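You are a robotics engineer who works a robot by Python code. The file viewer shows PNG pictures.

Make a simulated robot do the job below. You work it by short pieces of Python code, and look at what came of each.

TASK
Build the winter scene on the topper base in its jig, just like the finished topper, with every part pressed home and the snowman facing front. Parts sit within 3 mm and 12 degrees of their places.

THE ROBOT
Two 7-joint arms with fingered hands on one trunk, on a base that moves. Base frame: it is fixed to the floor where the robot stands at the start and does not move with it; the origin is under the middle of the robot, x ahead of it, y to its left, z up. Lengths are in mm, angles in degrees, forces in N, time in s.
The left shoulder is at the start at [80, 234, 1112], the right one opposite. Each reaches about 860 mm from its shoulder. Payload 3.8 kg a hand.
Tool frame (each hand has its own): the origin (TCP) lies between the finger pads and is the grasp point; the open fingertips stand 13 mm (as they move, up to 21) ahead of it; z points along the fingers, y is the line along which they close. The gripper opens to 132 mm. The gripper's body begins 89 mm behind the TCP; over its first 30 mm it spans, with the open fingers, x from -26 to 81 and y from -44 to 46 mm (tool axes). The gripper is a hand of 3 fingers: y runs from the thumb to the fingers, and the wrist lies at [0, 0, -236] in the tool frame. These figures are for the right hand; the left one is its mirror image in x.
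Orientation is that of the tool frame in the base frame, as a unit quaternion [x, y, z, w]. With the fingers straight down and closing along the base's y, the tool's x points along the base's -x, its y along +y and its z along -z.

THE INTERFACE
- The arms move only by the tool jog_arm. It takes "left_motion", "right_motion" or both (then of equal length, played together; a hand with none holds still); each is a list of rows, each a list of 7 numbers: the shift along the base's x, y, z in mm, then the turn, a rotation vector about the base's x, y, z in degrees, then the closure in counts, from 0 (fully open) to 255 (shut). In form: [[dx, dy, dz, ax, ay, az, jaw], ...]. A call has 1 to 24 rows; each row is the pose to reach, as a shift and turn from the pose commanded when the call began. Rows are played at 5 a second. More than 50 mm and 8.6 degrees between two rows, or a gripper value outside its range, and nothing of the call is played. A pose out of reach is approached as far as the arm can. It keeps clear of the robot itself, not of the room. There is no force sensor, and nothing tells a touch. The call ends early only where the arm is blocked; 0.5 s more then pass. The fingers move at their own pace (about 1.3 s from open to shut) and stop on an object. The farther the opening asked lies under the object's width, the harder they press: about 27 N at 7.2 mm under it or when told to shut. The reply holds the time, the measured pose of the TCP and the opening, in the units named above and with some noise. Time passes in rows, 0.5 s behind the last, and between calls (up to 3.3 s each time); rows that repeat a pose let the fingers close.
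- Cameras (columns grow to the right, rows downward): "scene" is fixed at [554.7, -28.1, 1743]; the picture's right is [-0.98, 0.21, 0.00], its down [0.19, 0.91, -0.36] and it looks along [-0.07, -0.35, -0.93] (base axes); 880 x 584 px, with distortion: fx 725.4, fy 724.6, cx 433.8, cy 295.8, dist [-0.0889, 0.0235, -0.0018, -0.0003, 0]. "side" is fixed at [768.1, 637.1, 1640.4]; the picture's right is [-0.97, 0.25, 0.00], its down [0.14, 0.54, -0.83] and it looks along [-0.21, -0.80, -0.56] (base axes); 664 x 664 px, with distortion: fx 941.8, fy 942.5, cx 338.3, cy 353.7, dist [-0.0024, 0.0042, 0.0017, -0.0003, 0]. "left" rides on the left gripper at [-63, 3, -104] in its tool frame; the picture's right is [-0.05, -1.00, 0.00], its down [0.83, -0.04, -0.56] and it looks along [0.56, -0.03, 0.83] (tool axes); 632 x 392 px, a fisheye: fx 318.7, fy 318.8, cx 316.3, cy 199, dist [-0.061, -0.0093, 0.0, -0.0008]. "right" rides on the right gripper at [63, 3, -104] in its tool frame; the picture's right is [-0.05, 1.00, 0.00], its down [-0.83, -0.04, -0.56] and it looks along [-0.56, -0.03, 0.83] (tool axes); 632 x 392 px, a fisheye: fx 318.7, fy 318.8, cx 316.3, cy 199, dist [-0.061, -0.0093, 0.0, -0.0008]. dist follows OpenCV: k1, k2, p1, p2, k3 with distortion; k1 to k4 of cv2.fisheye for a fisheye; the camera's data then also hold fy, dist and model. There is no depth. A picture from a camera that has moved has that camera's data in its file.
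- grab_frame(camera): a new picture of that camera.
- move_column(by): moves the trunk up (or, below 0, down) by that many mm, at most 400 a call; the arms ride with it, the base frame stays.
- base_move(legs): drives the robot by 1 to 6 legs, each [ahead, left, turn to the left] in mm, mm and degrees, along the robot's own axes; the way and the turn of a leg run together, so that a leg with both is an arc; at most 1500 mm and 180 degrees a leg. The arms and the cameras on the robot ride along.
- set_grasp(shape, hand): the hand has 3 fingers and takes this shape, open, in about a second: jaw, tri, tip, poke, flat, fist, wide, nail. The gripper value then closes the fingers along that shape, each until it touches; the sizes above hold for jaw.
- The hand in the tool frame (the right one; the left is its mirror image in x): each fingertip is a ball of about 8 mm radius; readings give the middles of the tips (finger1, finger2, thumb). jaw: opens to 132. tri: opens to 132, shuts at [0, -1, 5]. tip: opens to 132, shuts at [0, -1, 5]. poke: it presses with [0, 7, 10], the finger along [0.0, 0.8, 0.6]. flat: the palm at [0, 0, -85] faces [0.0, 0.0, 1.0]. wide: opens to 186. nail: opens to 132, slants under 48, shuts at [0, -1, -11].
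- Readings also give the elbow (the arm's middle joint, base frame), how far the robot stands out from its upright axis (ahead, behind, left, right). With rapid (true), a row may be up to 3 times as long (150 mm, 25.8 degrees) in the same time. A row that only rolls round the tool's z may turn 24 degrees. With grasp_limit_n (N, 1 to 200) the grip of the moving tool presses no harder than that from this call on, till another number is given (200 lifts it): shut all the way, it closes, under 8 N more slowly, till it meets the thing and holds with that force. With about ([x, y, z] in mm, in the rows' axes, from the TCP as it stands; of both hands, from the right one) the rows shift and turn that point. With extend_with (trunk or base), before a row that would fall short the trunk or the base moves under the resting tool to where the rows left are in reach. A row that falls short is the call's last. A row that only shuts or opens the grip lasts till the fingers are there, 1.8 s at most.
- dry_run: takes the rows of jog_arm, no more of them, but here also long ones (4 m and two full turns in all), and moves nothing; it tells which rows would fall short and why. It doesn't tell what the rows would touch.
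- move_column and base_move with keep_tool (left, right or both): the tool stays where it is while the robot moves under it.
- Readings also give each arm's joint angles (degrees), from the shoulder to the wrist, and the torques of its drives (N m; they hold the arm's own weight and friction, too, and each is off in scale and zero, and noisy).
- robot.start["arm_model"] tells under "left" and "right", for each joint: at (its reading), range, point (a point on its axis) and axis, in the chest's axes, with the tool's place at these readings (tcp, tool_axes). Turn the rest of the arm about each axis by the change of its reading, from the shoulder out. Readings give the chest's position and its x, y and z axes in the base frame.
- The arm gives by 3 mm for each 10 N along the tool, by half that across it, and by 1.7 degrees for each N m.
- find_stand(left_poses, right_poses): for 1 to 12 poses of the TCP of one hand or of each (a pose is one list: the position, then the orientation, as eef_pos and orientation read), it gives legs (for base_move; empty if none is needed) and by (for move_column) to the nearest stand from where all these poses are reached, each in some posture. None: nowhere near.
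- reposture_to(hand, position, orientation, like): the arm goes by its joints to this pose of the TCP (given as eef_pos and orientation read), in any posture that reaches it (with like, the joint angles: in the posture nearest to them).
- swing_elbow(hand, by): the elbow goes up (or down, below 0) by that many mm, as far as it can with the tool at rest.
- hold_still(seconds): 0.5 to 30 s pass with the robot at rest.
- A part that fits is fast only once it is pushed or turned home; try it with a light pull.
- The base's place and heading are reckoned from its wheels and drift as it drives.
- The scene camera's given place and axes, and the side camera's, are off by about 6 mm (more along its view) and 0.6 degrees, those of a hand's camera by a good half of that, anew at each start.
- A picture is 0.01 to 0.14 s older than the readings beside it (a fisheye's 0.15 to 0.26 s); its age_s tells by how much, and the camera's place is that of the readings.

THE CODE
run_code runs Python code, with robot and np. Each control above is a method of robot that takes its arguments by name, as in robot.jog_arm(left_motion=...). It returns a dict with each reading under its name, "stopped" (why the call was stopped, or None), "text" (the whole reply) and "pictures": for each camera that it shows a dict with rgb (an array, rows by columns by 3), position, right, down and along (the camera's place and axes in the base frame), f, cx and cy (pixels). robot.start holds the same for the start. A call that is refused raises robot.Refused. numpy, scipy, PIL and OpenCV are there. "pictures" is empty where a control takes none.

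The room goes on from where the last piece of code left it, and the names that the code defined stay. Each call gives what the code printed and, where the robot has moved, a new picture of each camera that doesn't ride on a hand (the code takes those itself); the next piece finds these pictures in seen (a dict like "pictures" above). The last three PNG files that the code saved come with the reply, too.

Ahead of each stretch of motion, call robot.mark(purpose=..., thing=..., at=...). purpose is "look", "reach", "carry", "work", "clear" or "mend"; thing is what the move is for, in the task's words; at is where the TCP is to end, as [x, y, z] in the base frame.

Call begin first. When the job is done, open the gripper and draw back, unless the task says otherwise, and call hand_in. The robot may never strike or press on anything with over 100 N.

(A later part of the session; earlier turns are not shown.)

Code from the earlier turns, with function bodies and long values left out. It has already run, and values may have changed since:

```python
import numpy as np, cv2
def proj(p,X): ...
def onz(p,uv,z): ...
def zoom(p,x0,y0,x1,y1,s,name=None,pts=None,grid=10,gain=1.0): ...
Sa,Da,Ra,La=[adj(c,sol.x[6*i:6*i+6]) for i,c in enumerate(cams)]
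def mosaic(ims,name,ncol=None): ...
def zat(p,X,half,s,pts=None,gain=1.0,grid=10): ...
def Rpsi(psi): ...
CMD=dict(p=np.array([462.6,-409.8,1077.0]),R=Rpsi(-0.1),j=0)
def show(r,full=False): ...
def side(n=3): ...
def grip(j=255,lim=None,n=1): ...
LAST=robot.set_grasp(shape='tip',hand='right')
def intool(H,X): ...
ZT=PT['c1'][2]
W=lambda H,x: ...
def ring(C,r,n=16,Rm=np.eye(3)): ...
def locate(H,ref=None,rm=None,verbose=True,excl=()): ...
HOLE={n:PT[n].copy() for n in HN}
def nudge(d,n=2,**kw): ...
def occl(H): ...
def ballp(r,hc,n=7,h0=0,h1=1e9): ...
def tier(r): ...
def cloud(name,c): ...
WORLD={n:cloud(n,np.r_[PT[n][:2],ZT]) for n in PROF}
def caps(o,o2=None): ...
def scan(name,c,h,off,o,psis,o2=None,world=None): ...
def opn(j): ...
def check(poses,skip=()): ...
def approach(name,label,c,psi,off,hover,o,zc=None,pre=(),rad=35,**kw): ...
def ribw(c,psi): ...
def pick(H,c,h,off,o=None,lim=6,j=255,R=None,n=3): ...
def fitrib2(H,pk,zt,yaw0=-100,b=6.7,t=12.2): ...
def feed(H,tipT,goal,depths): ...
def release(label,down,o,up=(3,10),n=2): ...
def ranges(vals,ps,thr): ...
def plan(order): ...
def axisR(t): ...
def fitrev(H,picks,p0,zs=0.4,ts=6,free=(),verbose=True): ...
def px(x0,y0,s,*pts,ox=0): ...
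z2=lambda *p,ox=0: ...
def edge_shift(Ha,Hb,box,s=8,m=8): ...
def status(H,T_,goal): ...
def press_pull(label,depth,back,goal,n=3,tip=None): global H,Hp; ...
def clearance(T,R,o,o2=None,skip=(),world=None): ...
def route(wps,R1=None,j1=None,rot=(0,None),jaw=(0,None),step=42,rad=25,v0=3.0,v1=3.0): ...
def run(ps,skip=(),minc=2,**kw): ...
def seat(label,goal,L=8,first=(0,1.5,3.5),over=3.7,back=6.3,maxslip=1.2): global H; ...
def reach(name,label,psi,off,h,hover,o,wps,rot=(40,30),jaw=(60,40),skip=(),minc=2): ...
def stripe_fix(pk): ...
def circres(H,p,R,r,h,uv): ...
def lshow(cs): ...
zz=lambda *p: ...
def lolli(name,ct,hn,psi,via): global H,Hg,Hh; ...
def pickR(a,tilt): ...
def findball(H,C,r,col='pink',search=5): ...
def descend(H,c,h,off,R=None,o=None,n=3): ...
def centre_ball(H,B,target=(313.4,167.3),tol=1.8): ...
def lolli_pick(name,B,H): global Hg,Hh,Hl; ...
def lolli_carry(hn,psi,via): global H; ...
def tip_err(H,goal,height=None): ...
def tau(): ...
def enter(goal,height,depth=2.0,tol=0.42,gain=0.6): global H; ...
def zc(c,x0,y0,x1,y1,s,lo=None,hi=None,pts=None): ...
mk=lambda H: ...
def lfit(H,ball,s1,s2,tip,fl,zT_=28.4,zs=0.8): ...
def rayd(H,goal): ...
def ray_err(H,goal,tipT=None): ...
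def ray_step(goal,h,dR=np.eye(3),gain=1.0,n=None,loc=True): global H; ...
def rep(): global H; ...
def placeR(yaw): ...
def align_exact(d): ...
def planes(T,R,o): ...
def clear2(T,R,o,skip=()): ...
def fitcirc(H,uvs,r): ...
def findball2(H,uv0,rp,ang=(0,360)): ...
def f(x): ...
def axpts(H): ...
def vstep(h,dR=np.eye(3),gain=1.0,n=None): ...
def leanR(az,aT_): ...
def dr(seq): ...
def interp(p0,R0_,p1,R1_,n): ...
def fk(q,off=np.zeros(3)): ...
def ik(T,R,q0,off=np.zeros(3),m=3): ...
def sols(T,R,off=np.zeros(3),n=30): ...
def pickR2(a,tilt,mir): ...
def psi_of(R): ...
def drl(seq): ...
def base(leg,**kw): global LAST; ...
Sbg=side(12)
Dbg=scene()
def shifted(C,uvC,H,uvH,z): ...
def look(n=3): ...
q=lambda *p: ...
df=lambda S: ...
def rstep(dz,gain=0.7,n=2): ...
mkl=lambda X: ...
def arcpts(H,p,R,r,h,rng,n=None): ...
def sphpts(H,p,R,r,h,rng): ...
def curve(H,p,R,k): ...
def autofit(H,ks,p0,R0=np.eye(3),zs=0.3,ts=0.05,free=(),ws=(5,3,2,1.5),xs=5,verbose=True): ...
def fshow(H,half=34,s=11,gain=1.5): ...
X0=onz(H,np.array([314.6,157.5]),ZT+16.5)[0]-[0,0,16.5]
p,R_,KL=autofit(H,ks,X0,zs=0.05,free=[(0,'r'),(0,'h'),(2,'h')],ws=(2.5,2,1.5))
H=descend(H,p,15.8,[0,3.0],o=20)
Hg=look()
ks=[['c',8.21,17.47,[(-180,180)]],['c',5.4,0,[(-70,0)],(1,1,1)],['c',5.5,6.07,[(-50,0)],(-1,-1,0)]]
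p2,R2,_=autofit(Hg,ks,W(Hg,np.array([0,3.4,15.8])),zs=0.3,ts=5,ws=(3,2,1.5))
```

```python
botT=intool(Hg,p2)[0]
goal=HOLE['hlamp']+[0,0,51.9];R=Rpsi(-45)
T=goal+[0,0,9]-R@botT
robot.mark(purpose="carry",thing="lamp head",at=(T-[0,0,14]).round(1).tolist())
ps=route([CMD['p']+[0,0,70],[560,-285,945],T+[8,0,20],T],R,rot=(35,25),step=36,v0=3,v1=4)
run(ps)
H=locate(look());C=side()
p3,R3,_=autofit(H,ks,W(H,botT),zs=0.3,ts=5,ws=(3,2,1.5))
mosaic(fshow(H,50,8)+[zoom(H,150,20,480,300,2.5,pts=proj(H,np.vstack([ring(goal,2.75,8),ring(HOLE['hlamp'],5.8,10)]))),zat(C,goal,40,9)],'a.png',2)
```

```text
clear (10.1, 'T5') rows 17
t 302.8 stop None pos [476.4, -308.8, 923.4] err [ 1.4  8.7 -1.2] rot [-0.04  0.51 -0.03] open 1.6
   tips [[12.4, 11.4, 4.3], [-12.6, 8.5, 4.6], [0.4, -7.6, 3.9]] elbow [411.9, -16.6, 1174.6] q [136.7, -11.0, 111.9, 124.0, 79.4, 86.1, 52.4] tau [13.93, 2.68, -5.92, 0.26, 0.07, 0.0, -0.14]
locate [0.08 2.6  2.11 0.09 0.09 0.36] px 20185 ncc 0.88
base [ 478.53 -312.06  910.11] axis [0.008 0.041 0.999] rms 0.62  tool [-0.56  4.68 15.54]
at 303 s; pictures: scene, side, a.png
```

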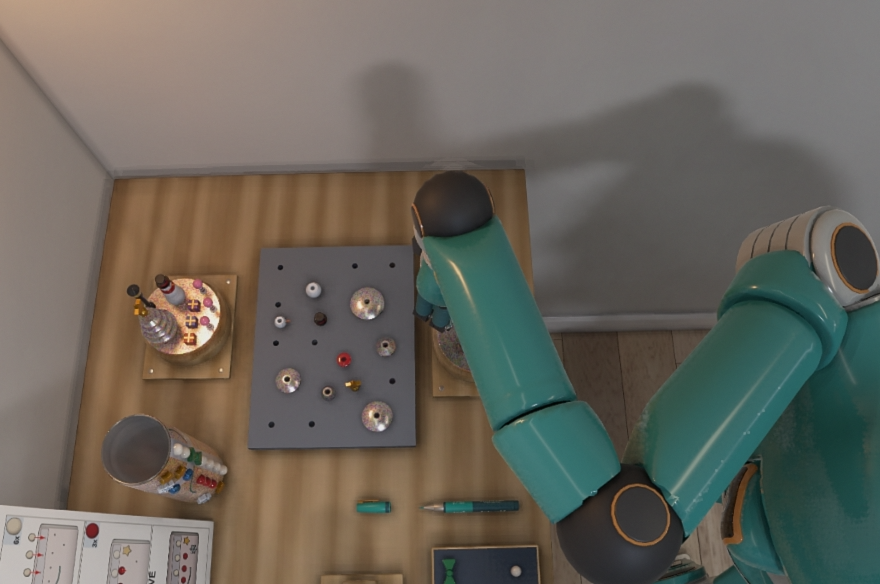

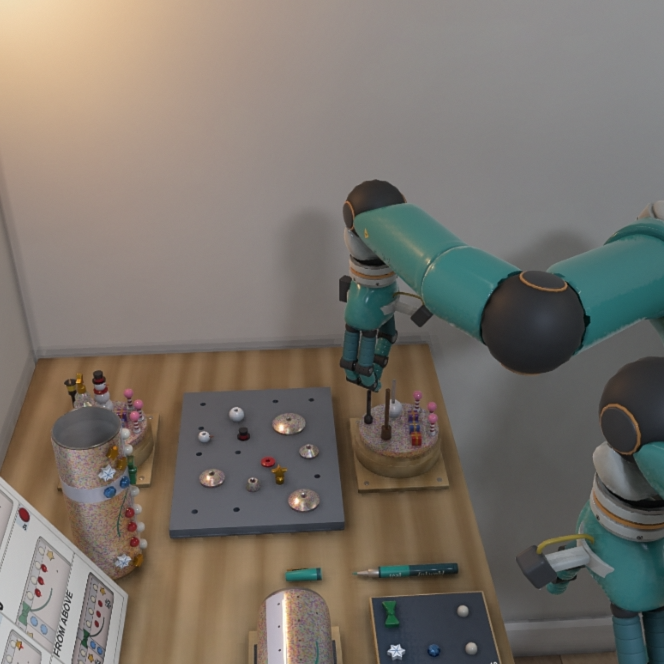

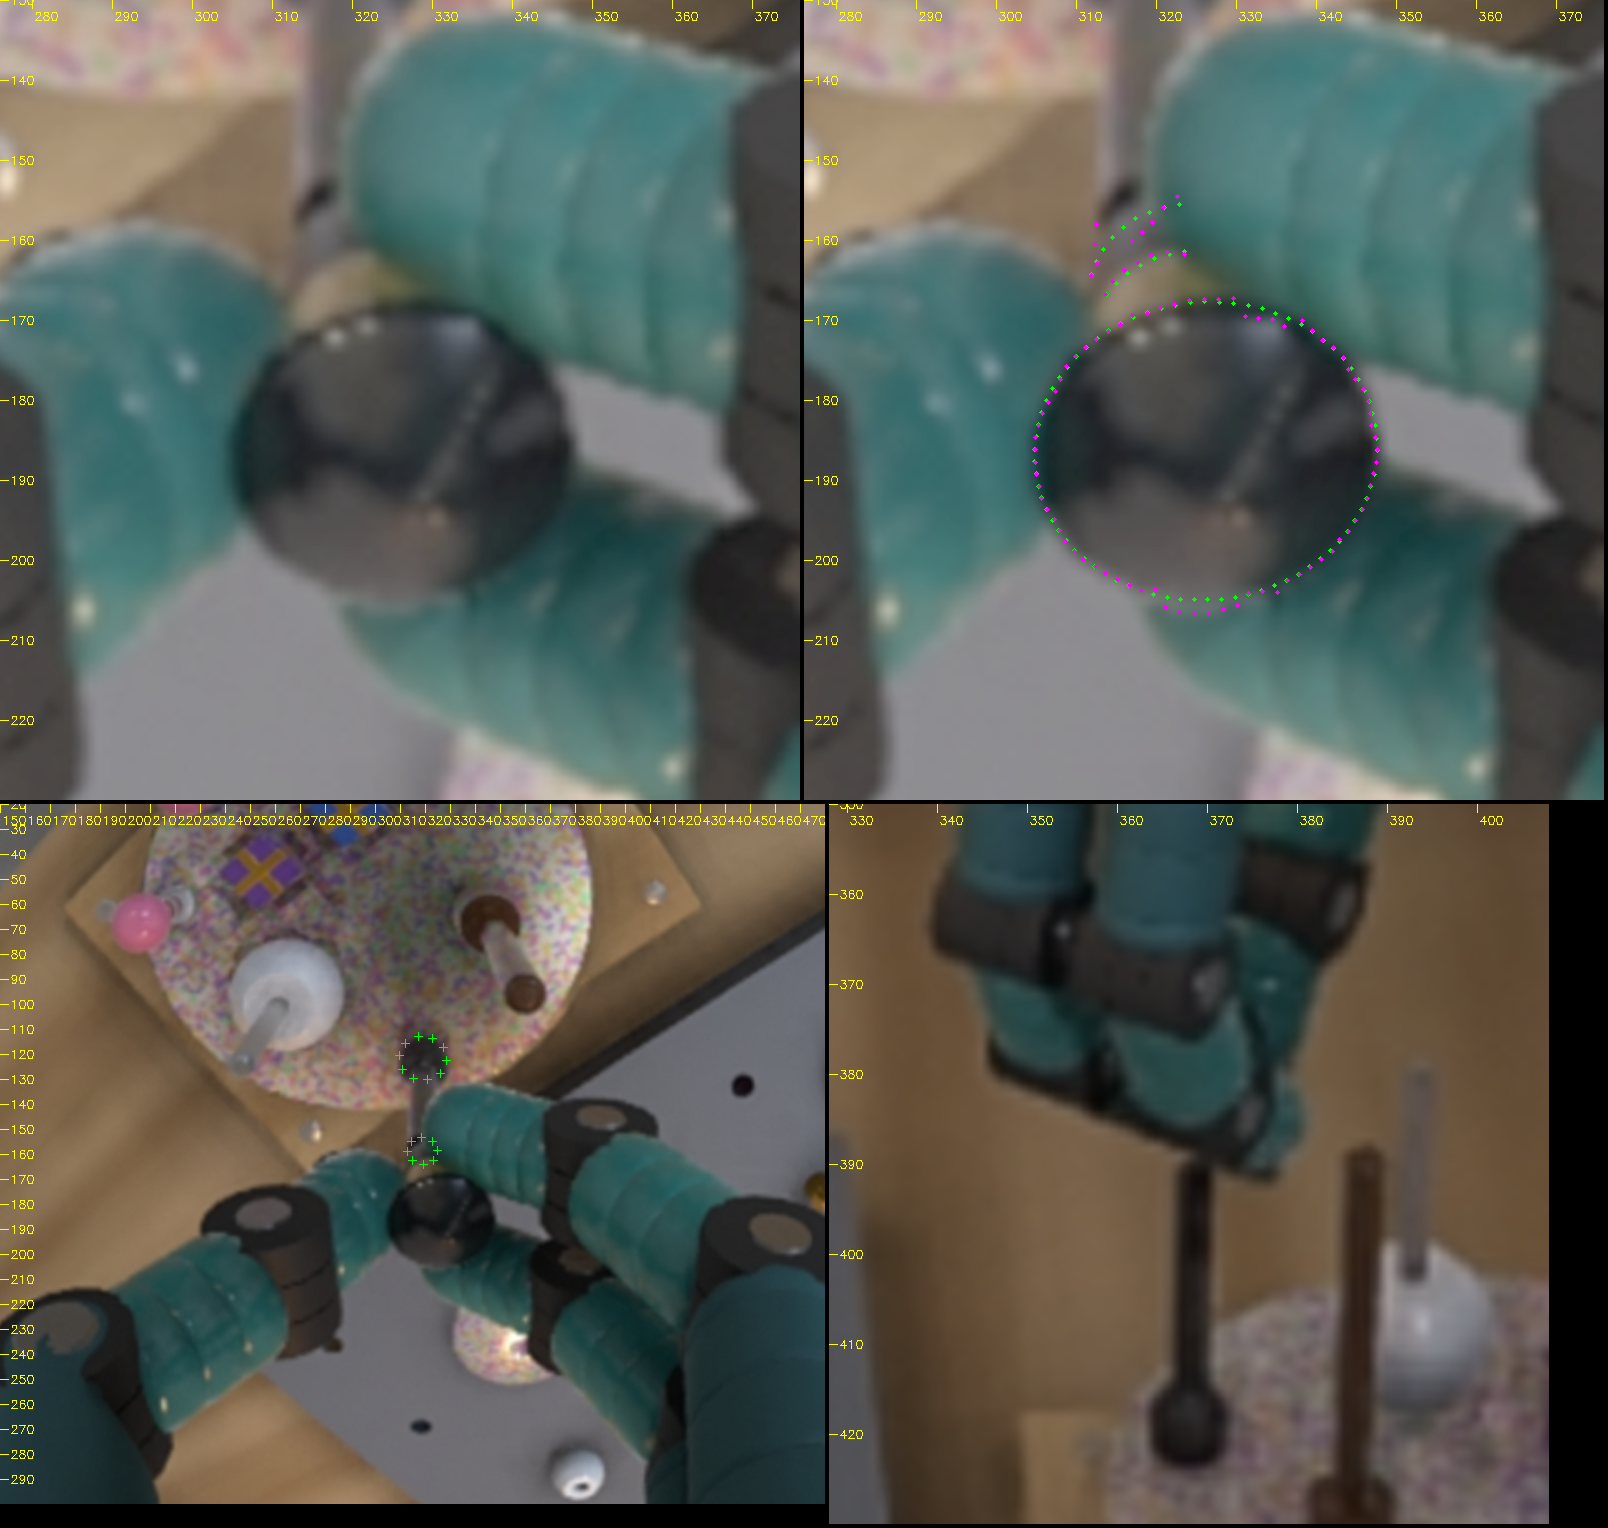

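```python
print(Sbg['rgb'].shape,Dbg['rgb'].shape,Da['rgb'].shape,Sa['rgb'].shape)
C=side(8)
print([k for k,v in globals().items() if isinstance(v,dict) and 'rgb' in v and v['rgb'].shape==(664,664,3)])
for ref in(Da,Sbg):
    if ref['rgb'].shape==C['rgb'].shape:
        for b in[(360,440,400,482),(400,440,445,480),(352,472,450,495),(357,425,378,445),(170,500,340,540)]: print(b,edge_shift(ref,C,b,m=4))
mosaic([zoom(Da,345,390,455,500,7),zoom(C,345,390,455,500,7)],'a.png')
```

```text
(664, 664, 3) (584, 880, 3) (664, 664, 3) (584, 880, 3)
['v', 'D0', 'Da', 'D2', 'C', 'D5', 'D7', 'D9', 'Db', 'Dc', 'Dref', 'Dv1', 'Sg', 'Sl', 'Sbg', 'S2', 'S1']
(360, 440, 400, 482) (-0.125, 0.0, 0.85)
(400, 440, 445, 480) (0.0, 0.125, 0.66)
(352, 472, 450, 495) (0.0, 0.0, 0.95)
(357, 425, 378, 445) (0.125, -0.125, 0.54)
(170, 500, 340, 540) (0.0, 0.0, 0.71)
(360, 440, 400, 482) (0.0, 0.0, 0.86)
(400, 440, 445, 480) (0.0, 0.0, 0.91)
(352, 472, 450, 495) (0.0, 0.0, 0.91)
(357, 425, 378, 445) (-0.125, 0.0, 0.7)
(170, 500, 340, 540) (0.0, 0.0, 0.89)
at 303 s; pictures: a.png
```

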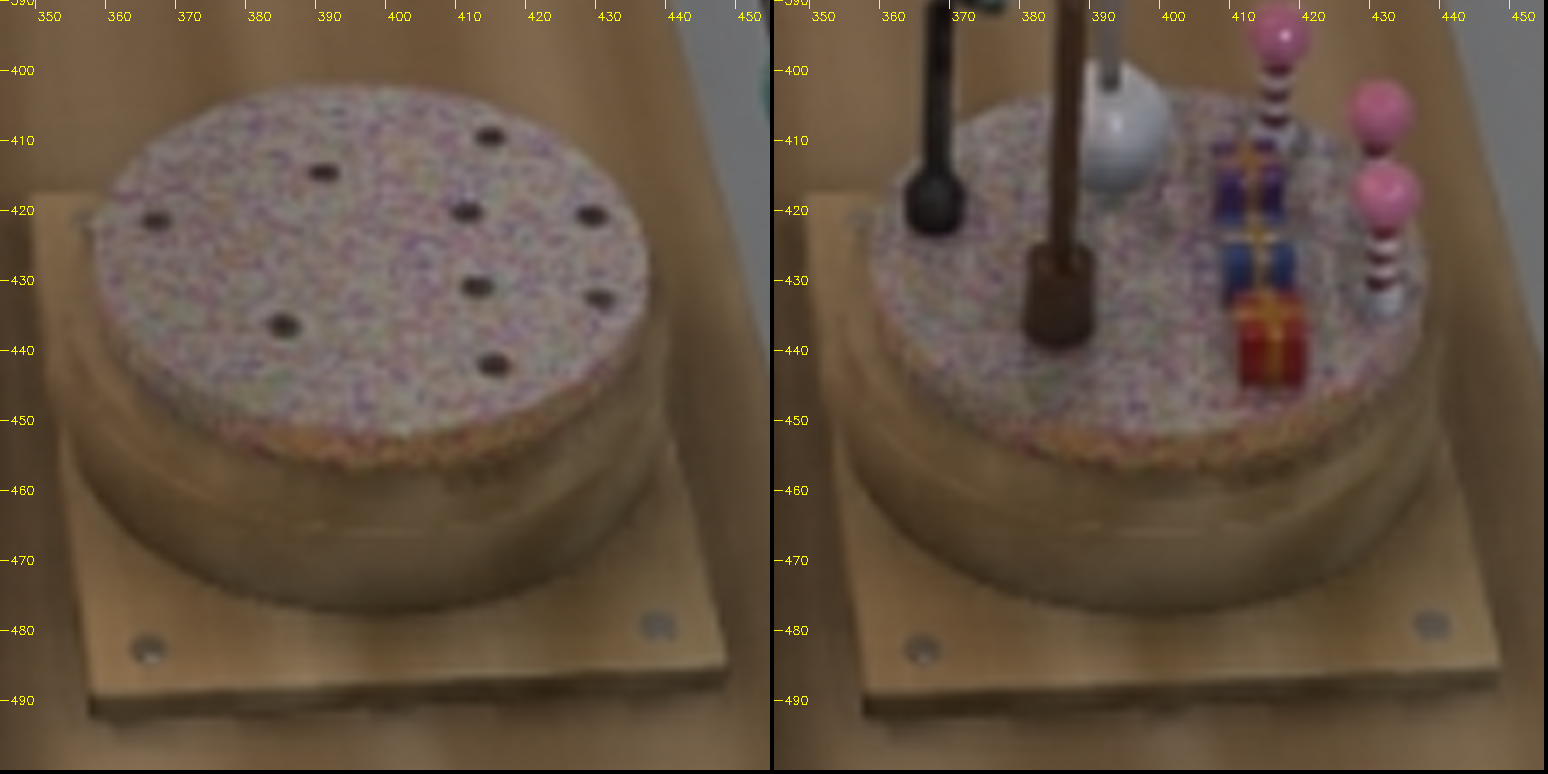

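```python
ks=[['c',8.21,17.47,[(-180,180)]],['c',5.5,6.07,[(-60,-5)],(-1,-1,0)]]
p3,R3,_=autofit(H,ks,p3,R3,zs=0.2,ts=3,ws=(2,1.5))
botT=intool(H,p3)[0];pegT=botT;axT=H['R'].T@R3[:,2];Hhov=H;BOX=[(306,160,346,204)]
print(ray_err(H,goal))
ray_step(goal,2.5,align_exact(-R3[:,2]),n=4)
C=side()
mosaic([zoom(H,290,125,360,210,10,gain=1.5),zoom(H,290,125,360,210,10,gain=1.5,pts=proj(H,np.vstack([ring(goal,2.75,8),ring(goal-[0,0,20],2.75,8),ring(W(H,botT),5.4,12)])))],'a.png')
```

```text
base [ 478.44 -312.14  910.14] axis [0.012 0.047 0.999] rms 0.55  tool [-0.56  4.56 15.51]
[ 4.2839971  -1.47743028 10.17143373]
ray err,h [-1.19  0.51  2.11] slip [(0.0, 0.0)] tau [13.82 -5.89] lag [-1.3  2.8  0.7]
at 304 s; pictures: scene, side, a.png
```

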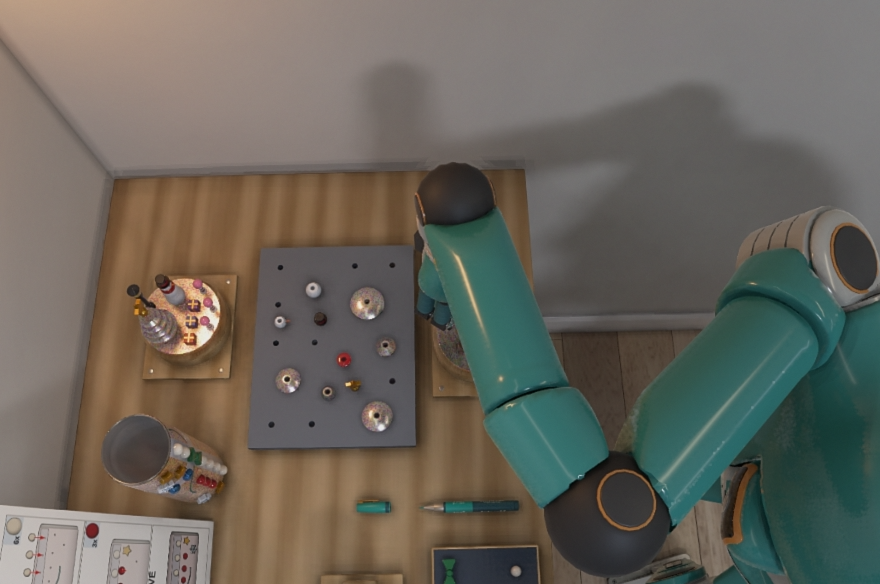

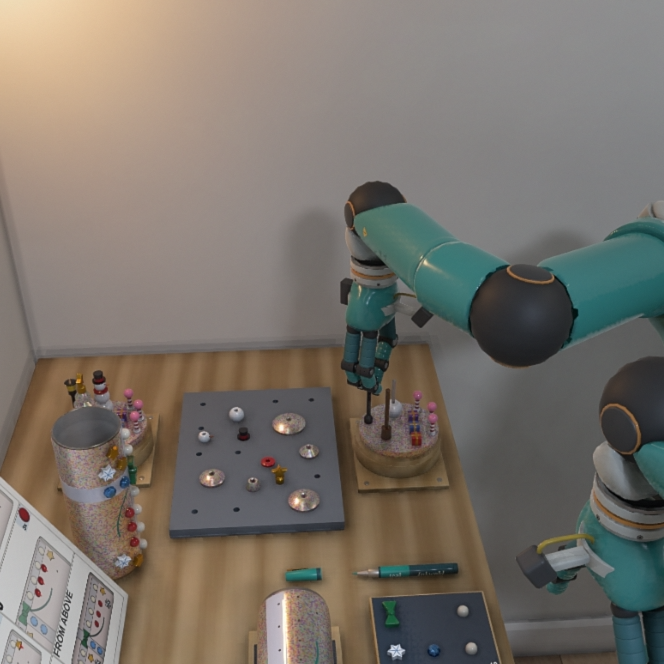

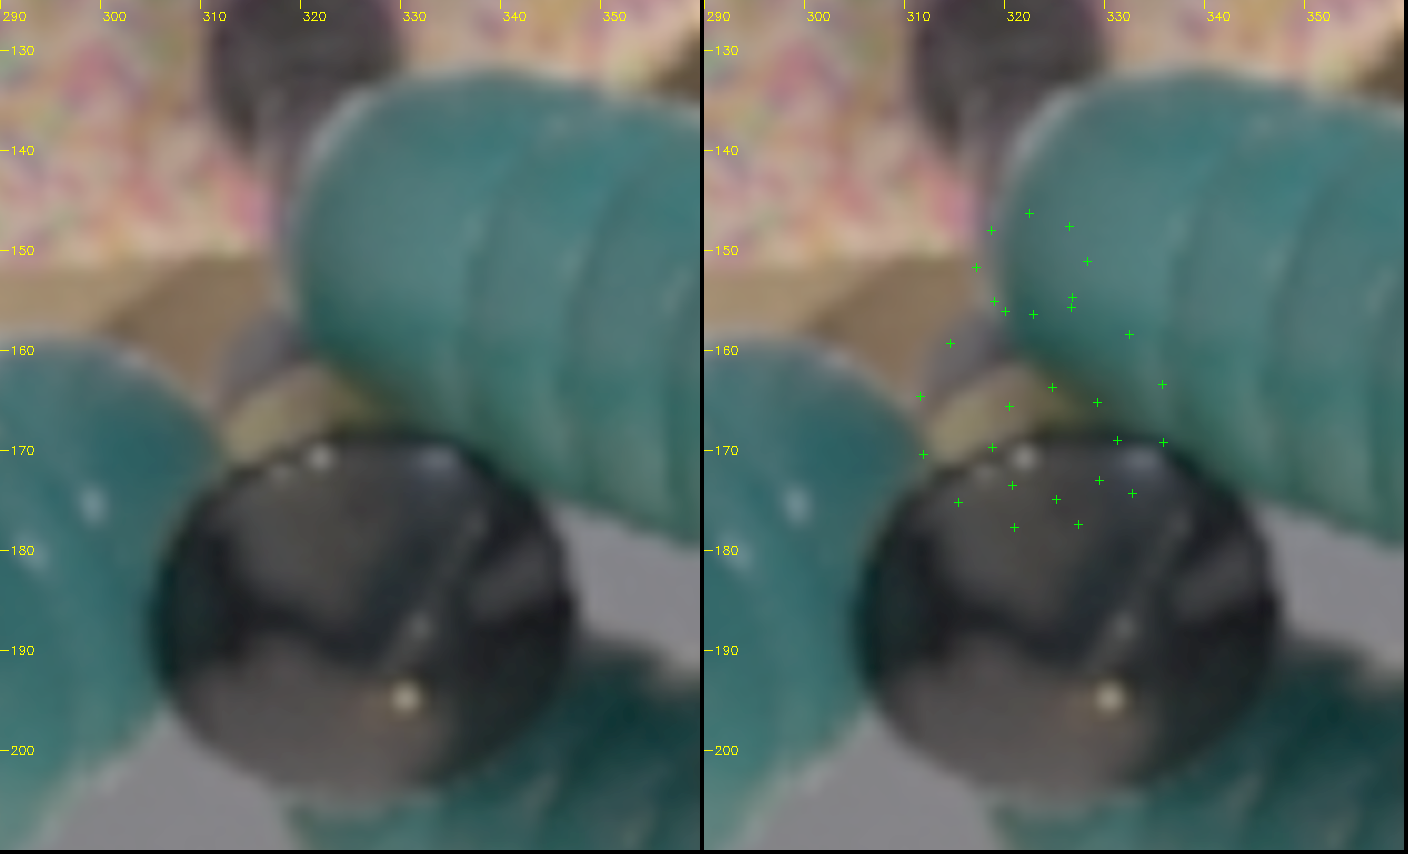

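```python
e,s=rstep(1.0,gain=0.9);print(LAST['right_eef_pos'][2],H['T'][2])
if s<0.6:
    e,s=rstep(1.6,gain=0.6);print(LAST['right_eef_pos'][2],H['T'][2])
mosaic([zoom(H,290,125,360,210,10,gain=1.5),zoom(H,290,125,360,210,10,gain=1.5,pts=proj(H,np.vstack([ring(goal,2.75,8),ring(goal-[0,0,20],2.75,8),ring(W(H,botT),5.4,12)])))],'a.png')
```

```text
ray err,h [-1.12  0.1   1.05] slip [(0.0, 0.0)] tau [13.87 -5.6 ] lag [-2.3  2.8  0.7]
916.9 916.3499701297076
ray err,h [ 0.4   0.12 -0.09] slip [(0.0, 0.0)] tau [13.94 -5.6 ] lag [-1.6  3.1  1.1]
914.4 915.2067791387998
at 305 s; pictures: scene, side, a.png
```

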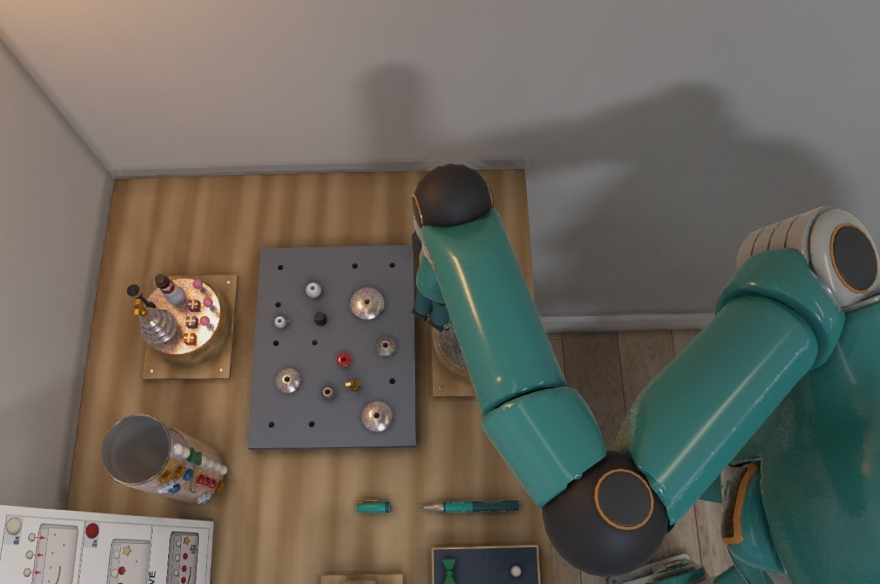

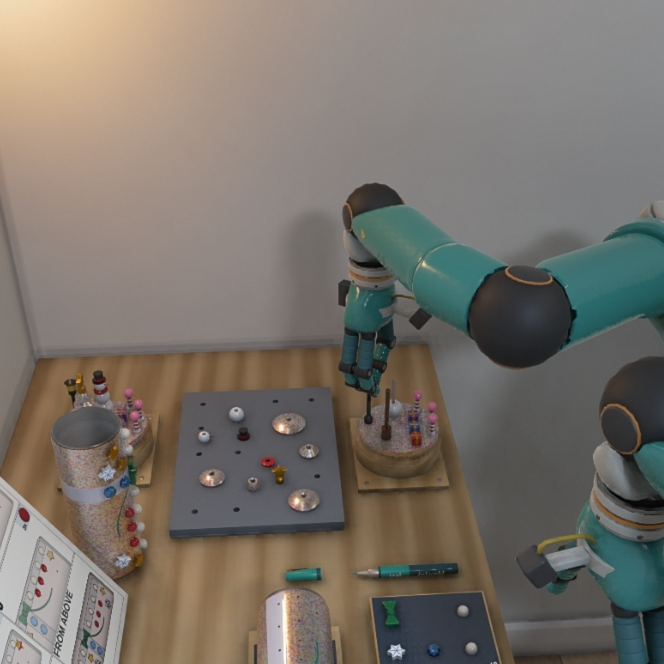

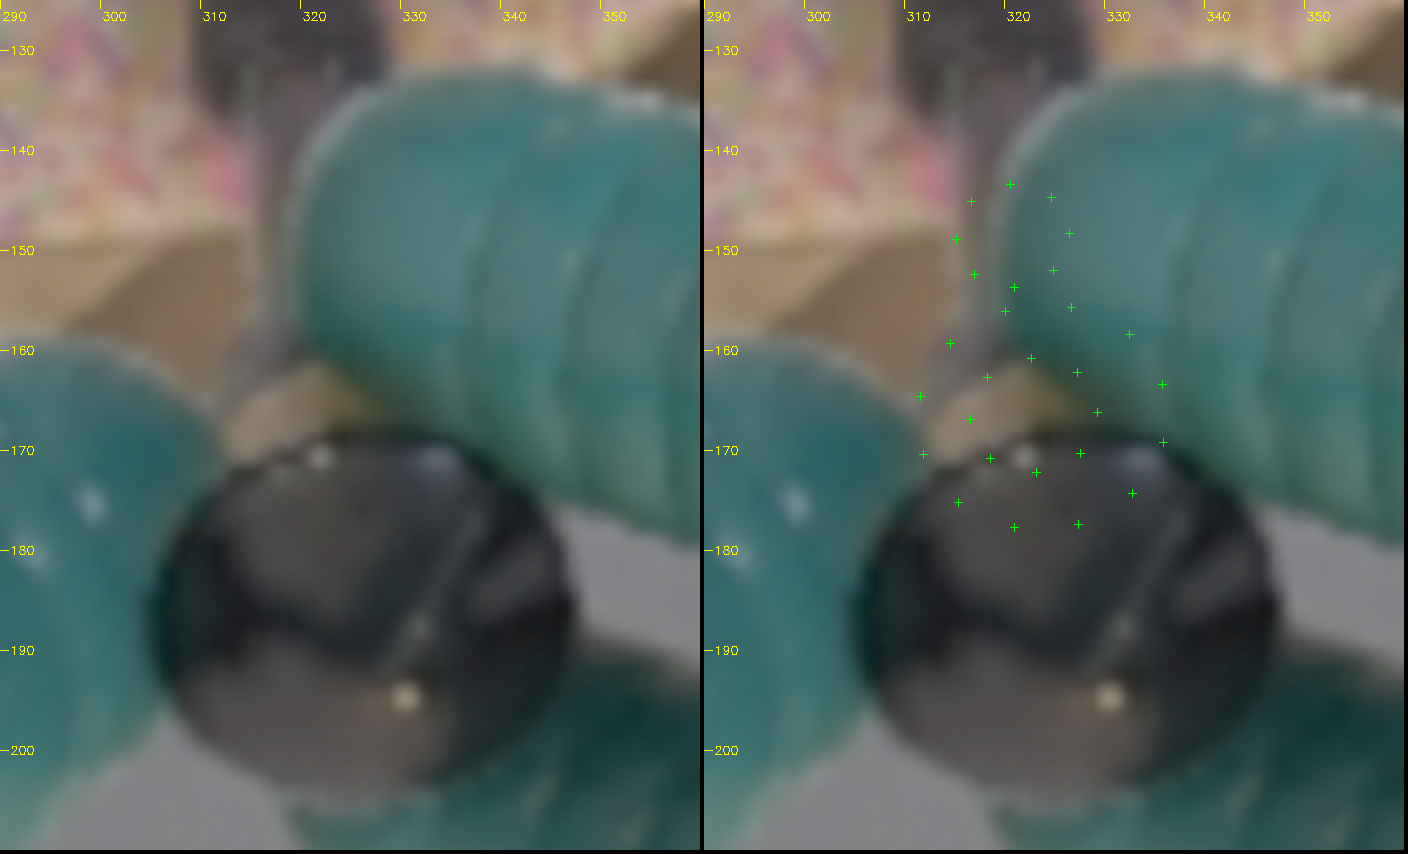

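```python
def vrep():
    global H
    H=locate(look(),verbose=False);sl=[edge_shift(Hhov,H,b)[:2] for b in BOX];e=W(H,botT)-goal
    print('err',e.round(2),'slip',sl,'tau',tau(),'lag',(H['T']-CMD['p']).round(1),'rawz lag',round(H['Tr'][2]-CMD['p'][2],1));return e,np.abs(sl).max()
def vdn(d,lat=(0,0),n=2): nudge([lat[0],lat[1],-d],n,quiet=True);return vrep()
e,s=vdn(2.2)
if s<0.6 and H['Tr'][2]-CMD['p'][2]<1.5: e,s=vdn(2.2)
mosaic([zoom(H,290,125,360,210,10,gain=1.5),zoom(H,290,125,360,210,10,gain=1.5,pts=proj(H,np.vstack([ring(goal,2.75,8),ring(goal-[0,0,20],2.75,8),ring(W(H,botT),5.4,12)])))],'a.png')
```

```text
err [ 1.99 -0.66 -2.38] slip [(0.0, 0.875)] tau [13.17 -4.87] lag [-0.1  2.3  1. ] rawz lag 1.4
at 306 s; pictures: scene, side, a.png
```

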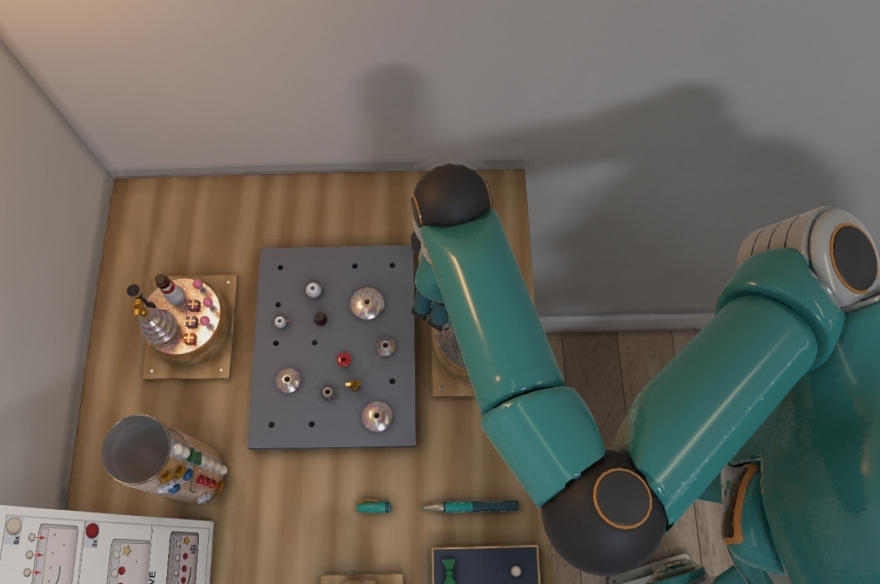

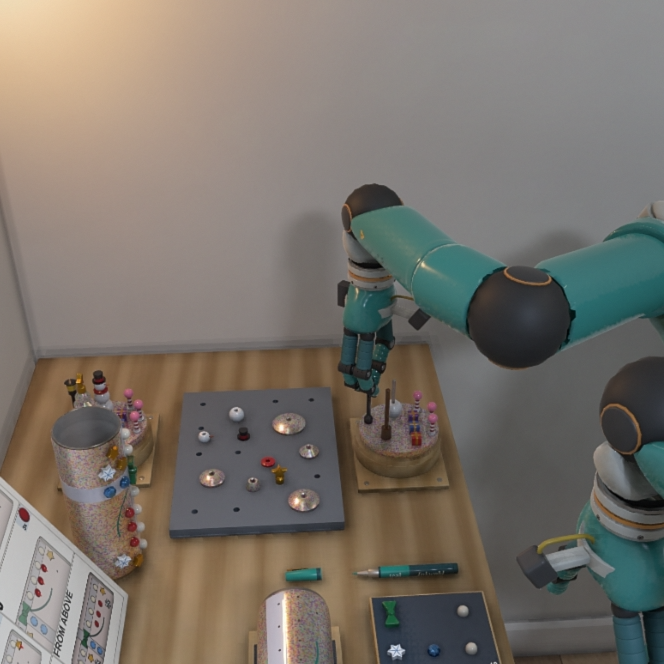

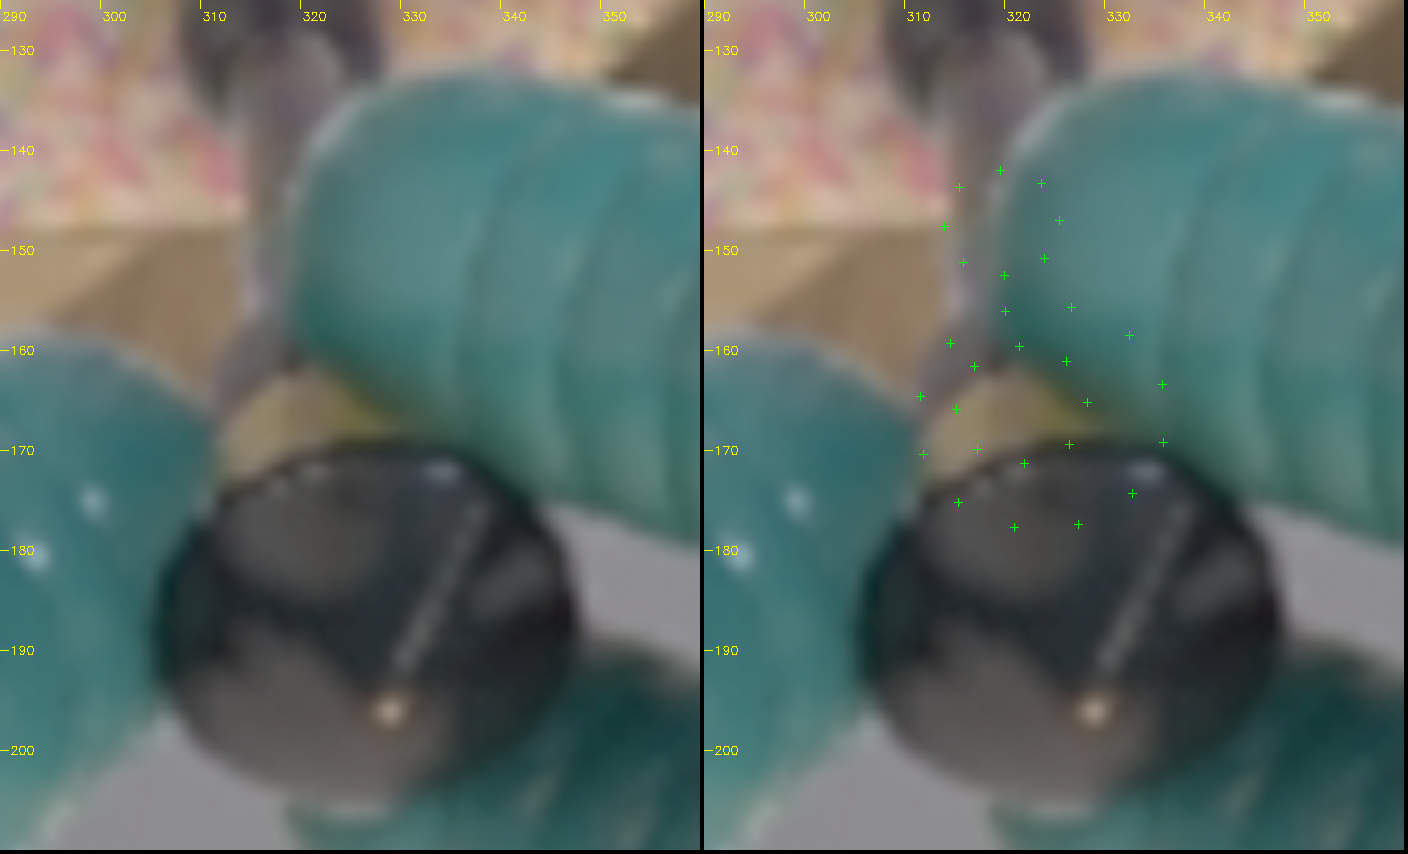

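```python
e,s=vdn(0.0,(-1.7,0.1));print(ray_err(H,goal))
def lshow2(): mosaic([zoom(H,290,125,360,210,10,gain=1.5),zoom(H,290,125,360,210,10,gain=1.5,pts=proj(H,np.vstack([ring(goal,2.75,8),ring(goal-[0,0,20],2.75,8),ring(W(H,botT),5.4,12)])))],'a.png')
lshow2()
```

```text
err [ 0.15 -0.47 -3.17] slip [(0.125, 0.125)] tau [14.51 -5.75] lag [-0.2  2.4  0.2] rawz lag 1.0
[-1.07828405  0.56962709 -3.17141364]
at 307 s; pictures: scene, side, a.png
```

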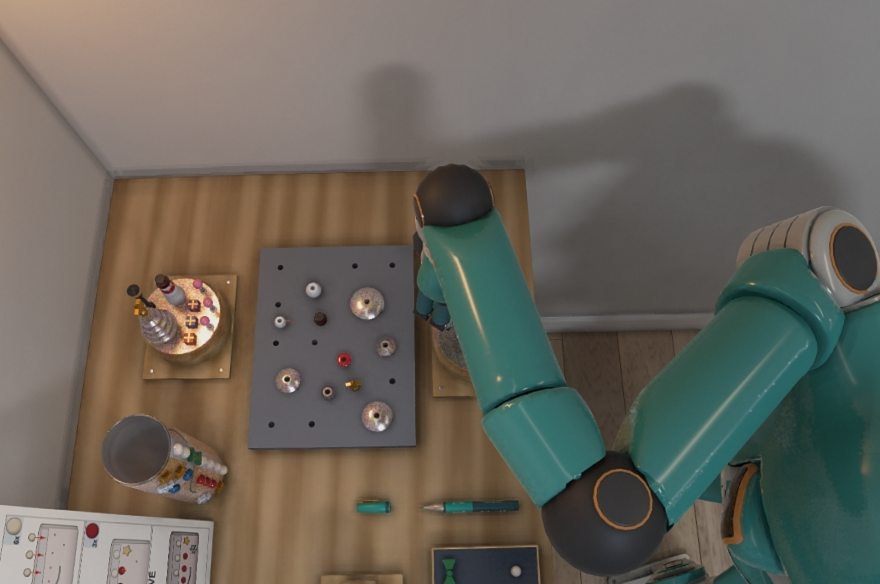

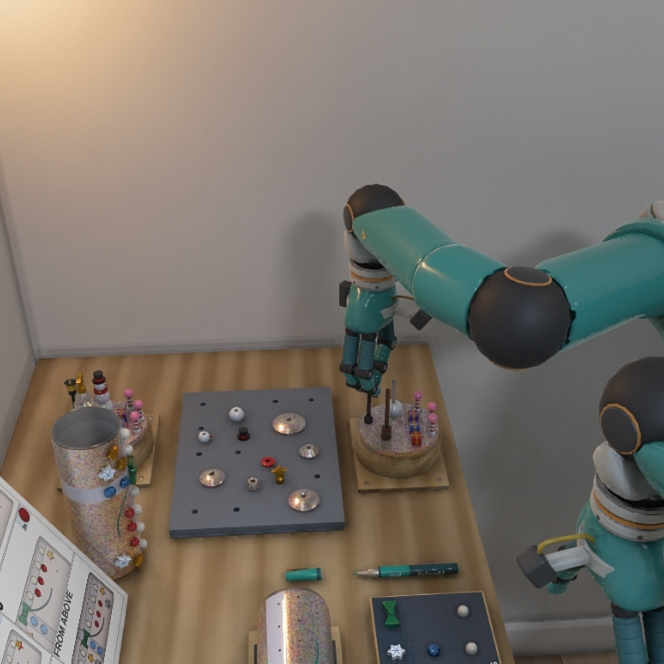

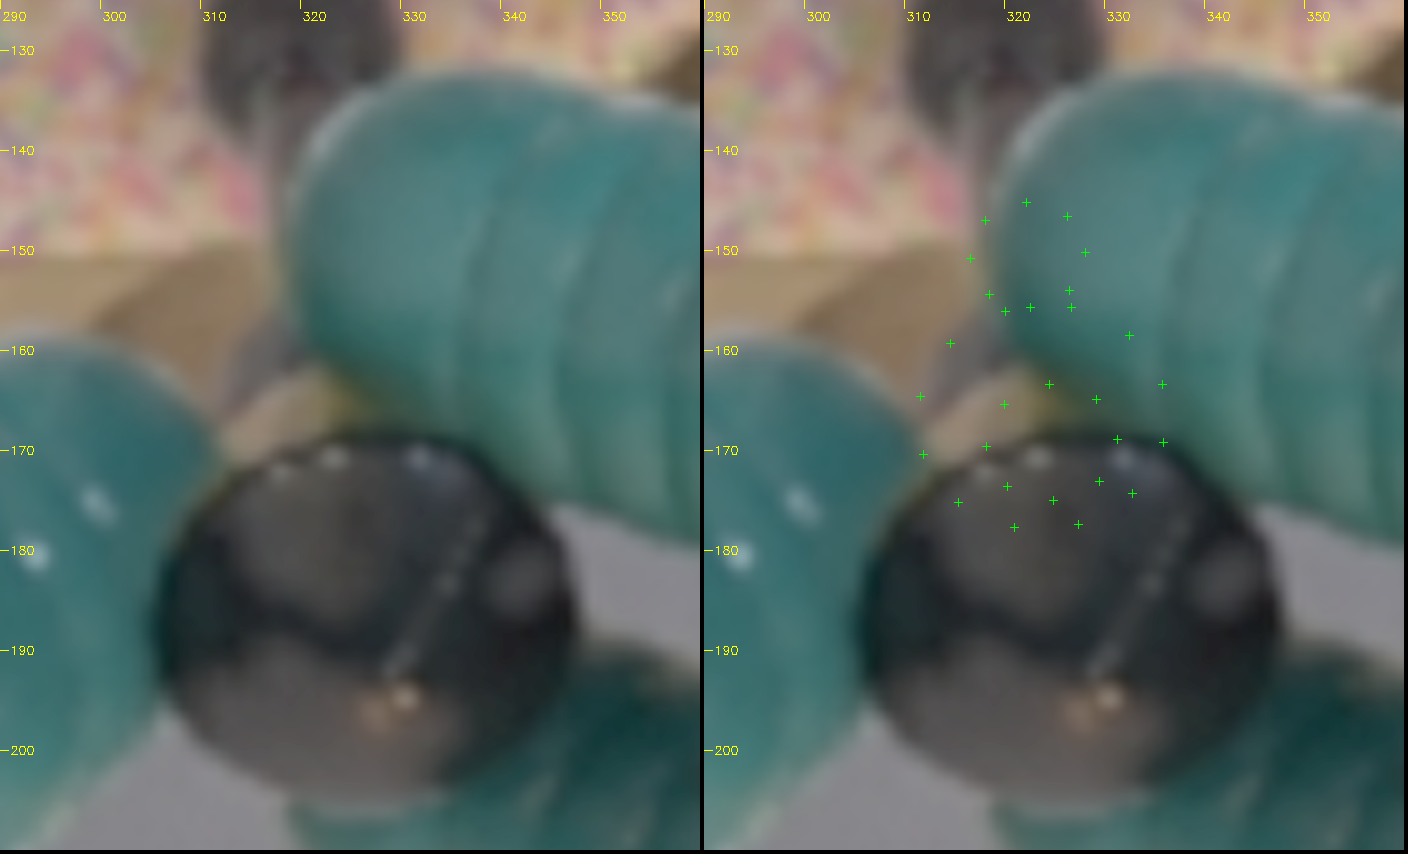

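```python
e,s=vdn(2.0,(0.1,0.2))
if s<0.6 and H['Tr'][2]-CMD['p'][2]<1.6: e,s=vdn(1.8)
lshow2()
```

```text
err [-0.29 -0.15 -3.86] slip [(0.125, 0.125)] tau [13.66 -5.73] lag [-0.8  2.5  1.5] rawz lag 1.1
err [-0.18 -0.21 -5.78] slip [(0.125, 0.125)] tau [13.32 -5.59] lag [-0.7  2.5  1.4] rawz lag 1.7
at 308 s; pictures: scene, side, a.png
```

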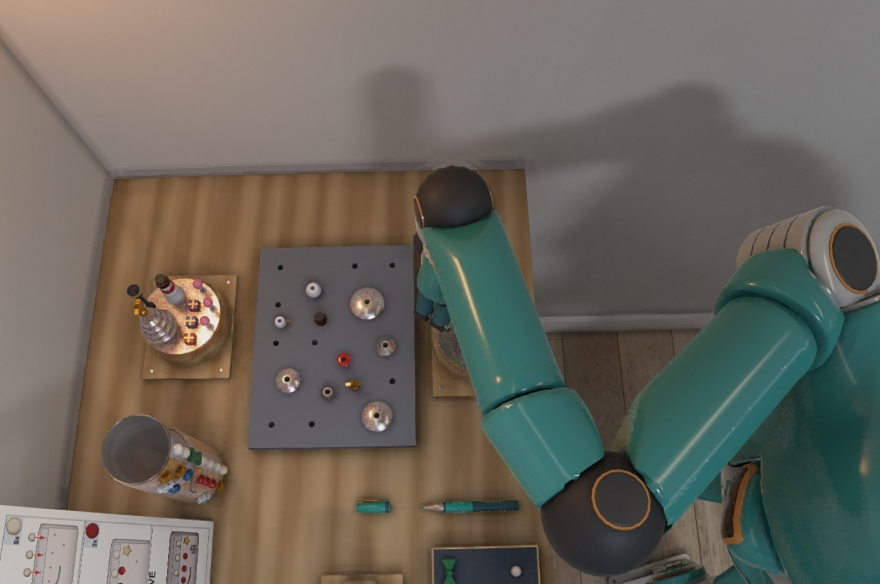

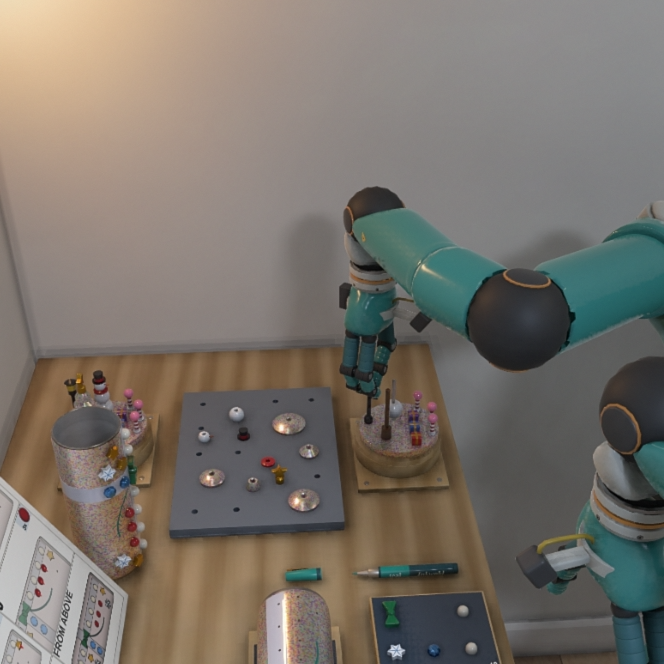

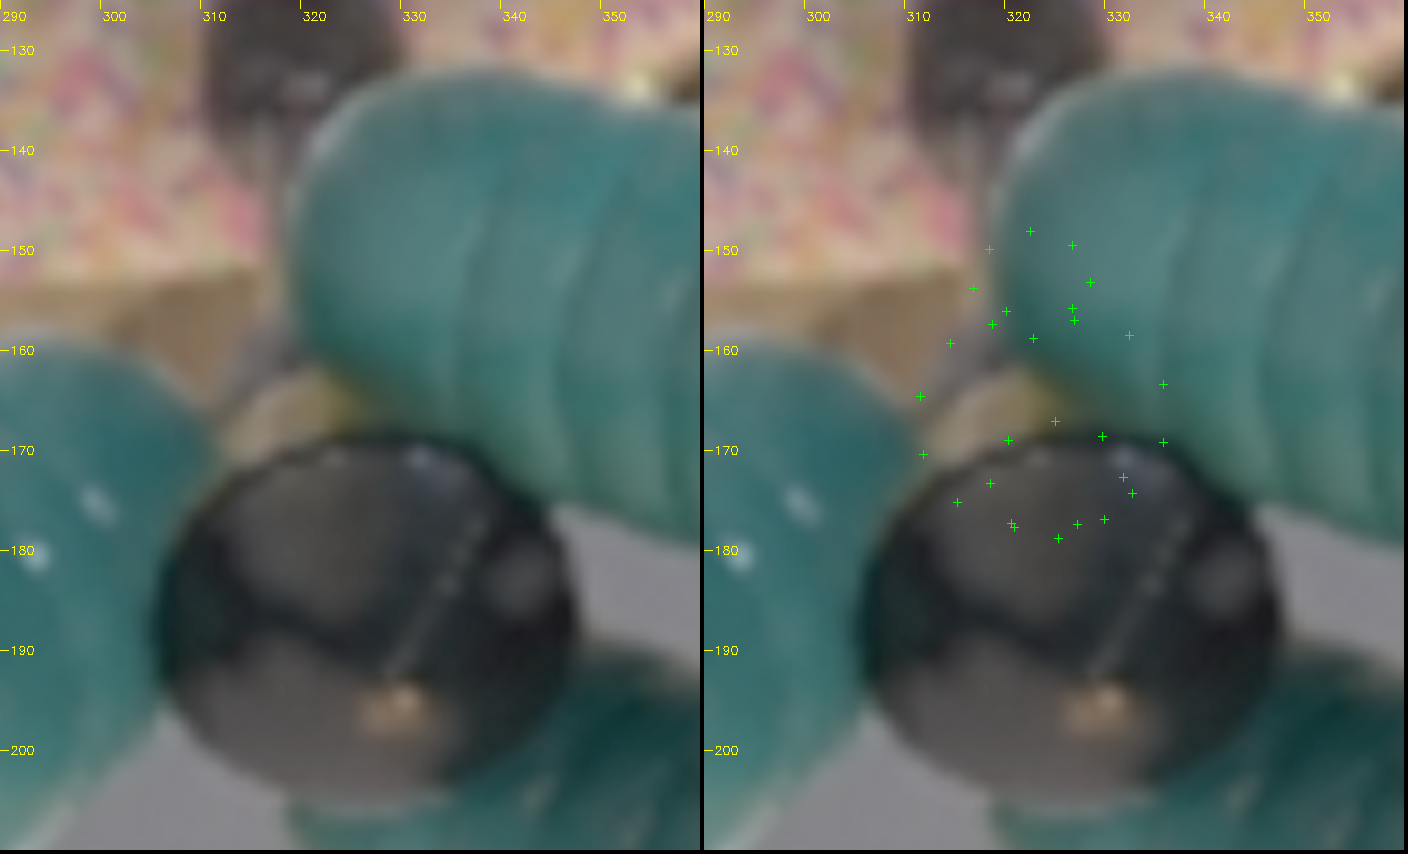

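```python
robot.mark(purpose="work",thing="lamp head",at=(CMD['p']-[0,0,1]).round(1).tolist())
nudge([0,0,-3.5],3,grasp_limit_n=9,quiet=True);vrep();show(LAST);lshow2()
```

```text
err [-0.29 -0.45 -9.05] slip [(5.0, 2.125)] tau [12.5  -4.35] lag [-0.7  2.2  1.7] rawz lag 1.1
t 308.9 stop None pos [474.3, -311.7, 905.6] err [0.1 8.9 1. ] rot [-0.22  0.43 -0.02] open 1.7
   tips [[11.7, 10.6, 4.6], [-12.0, 7.0, 3.6], [-0.1, -5.1, 3.5]] elbow [420.7, -28.7, 1169.7] q [134.9, -8.7, 113.7, 124.2, 82.7, 86.2, 49.6] tau [12.5, 2.08, -4.35, 0.49, 0.17, -0.03, -0.07]
at 309 s; pictures: scene, side, a.png
```

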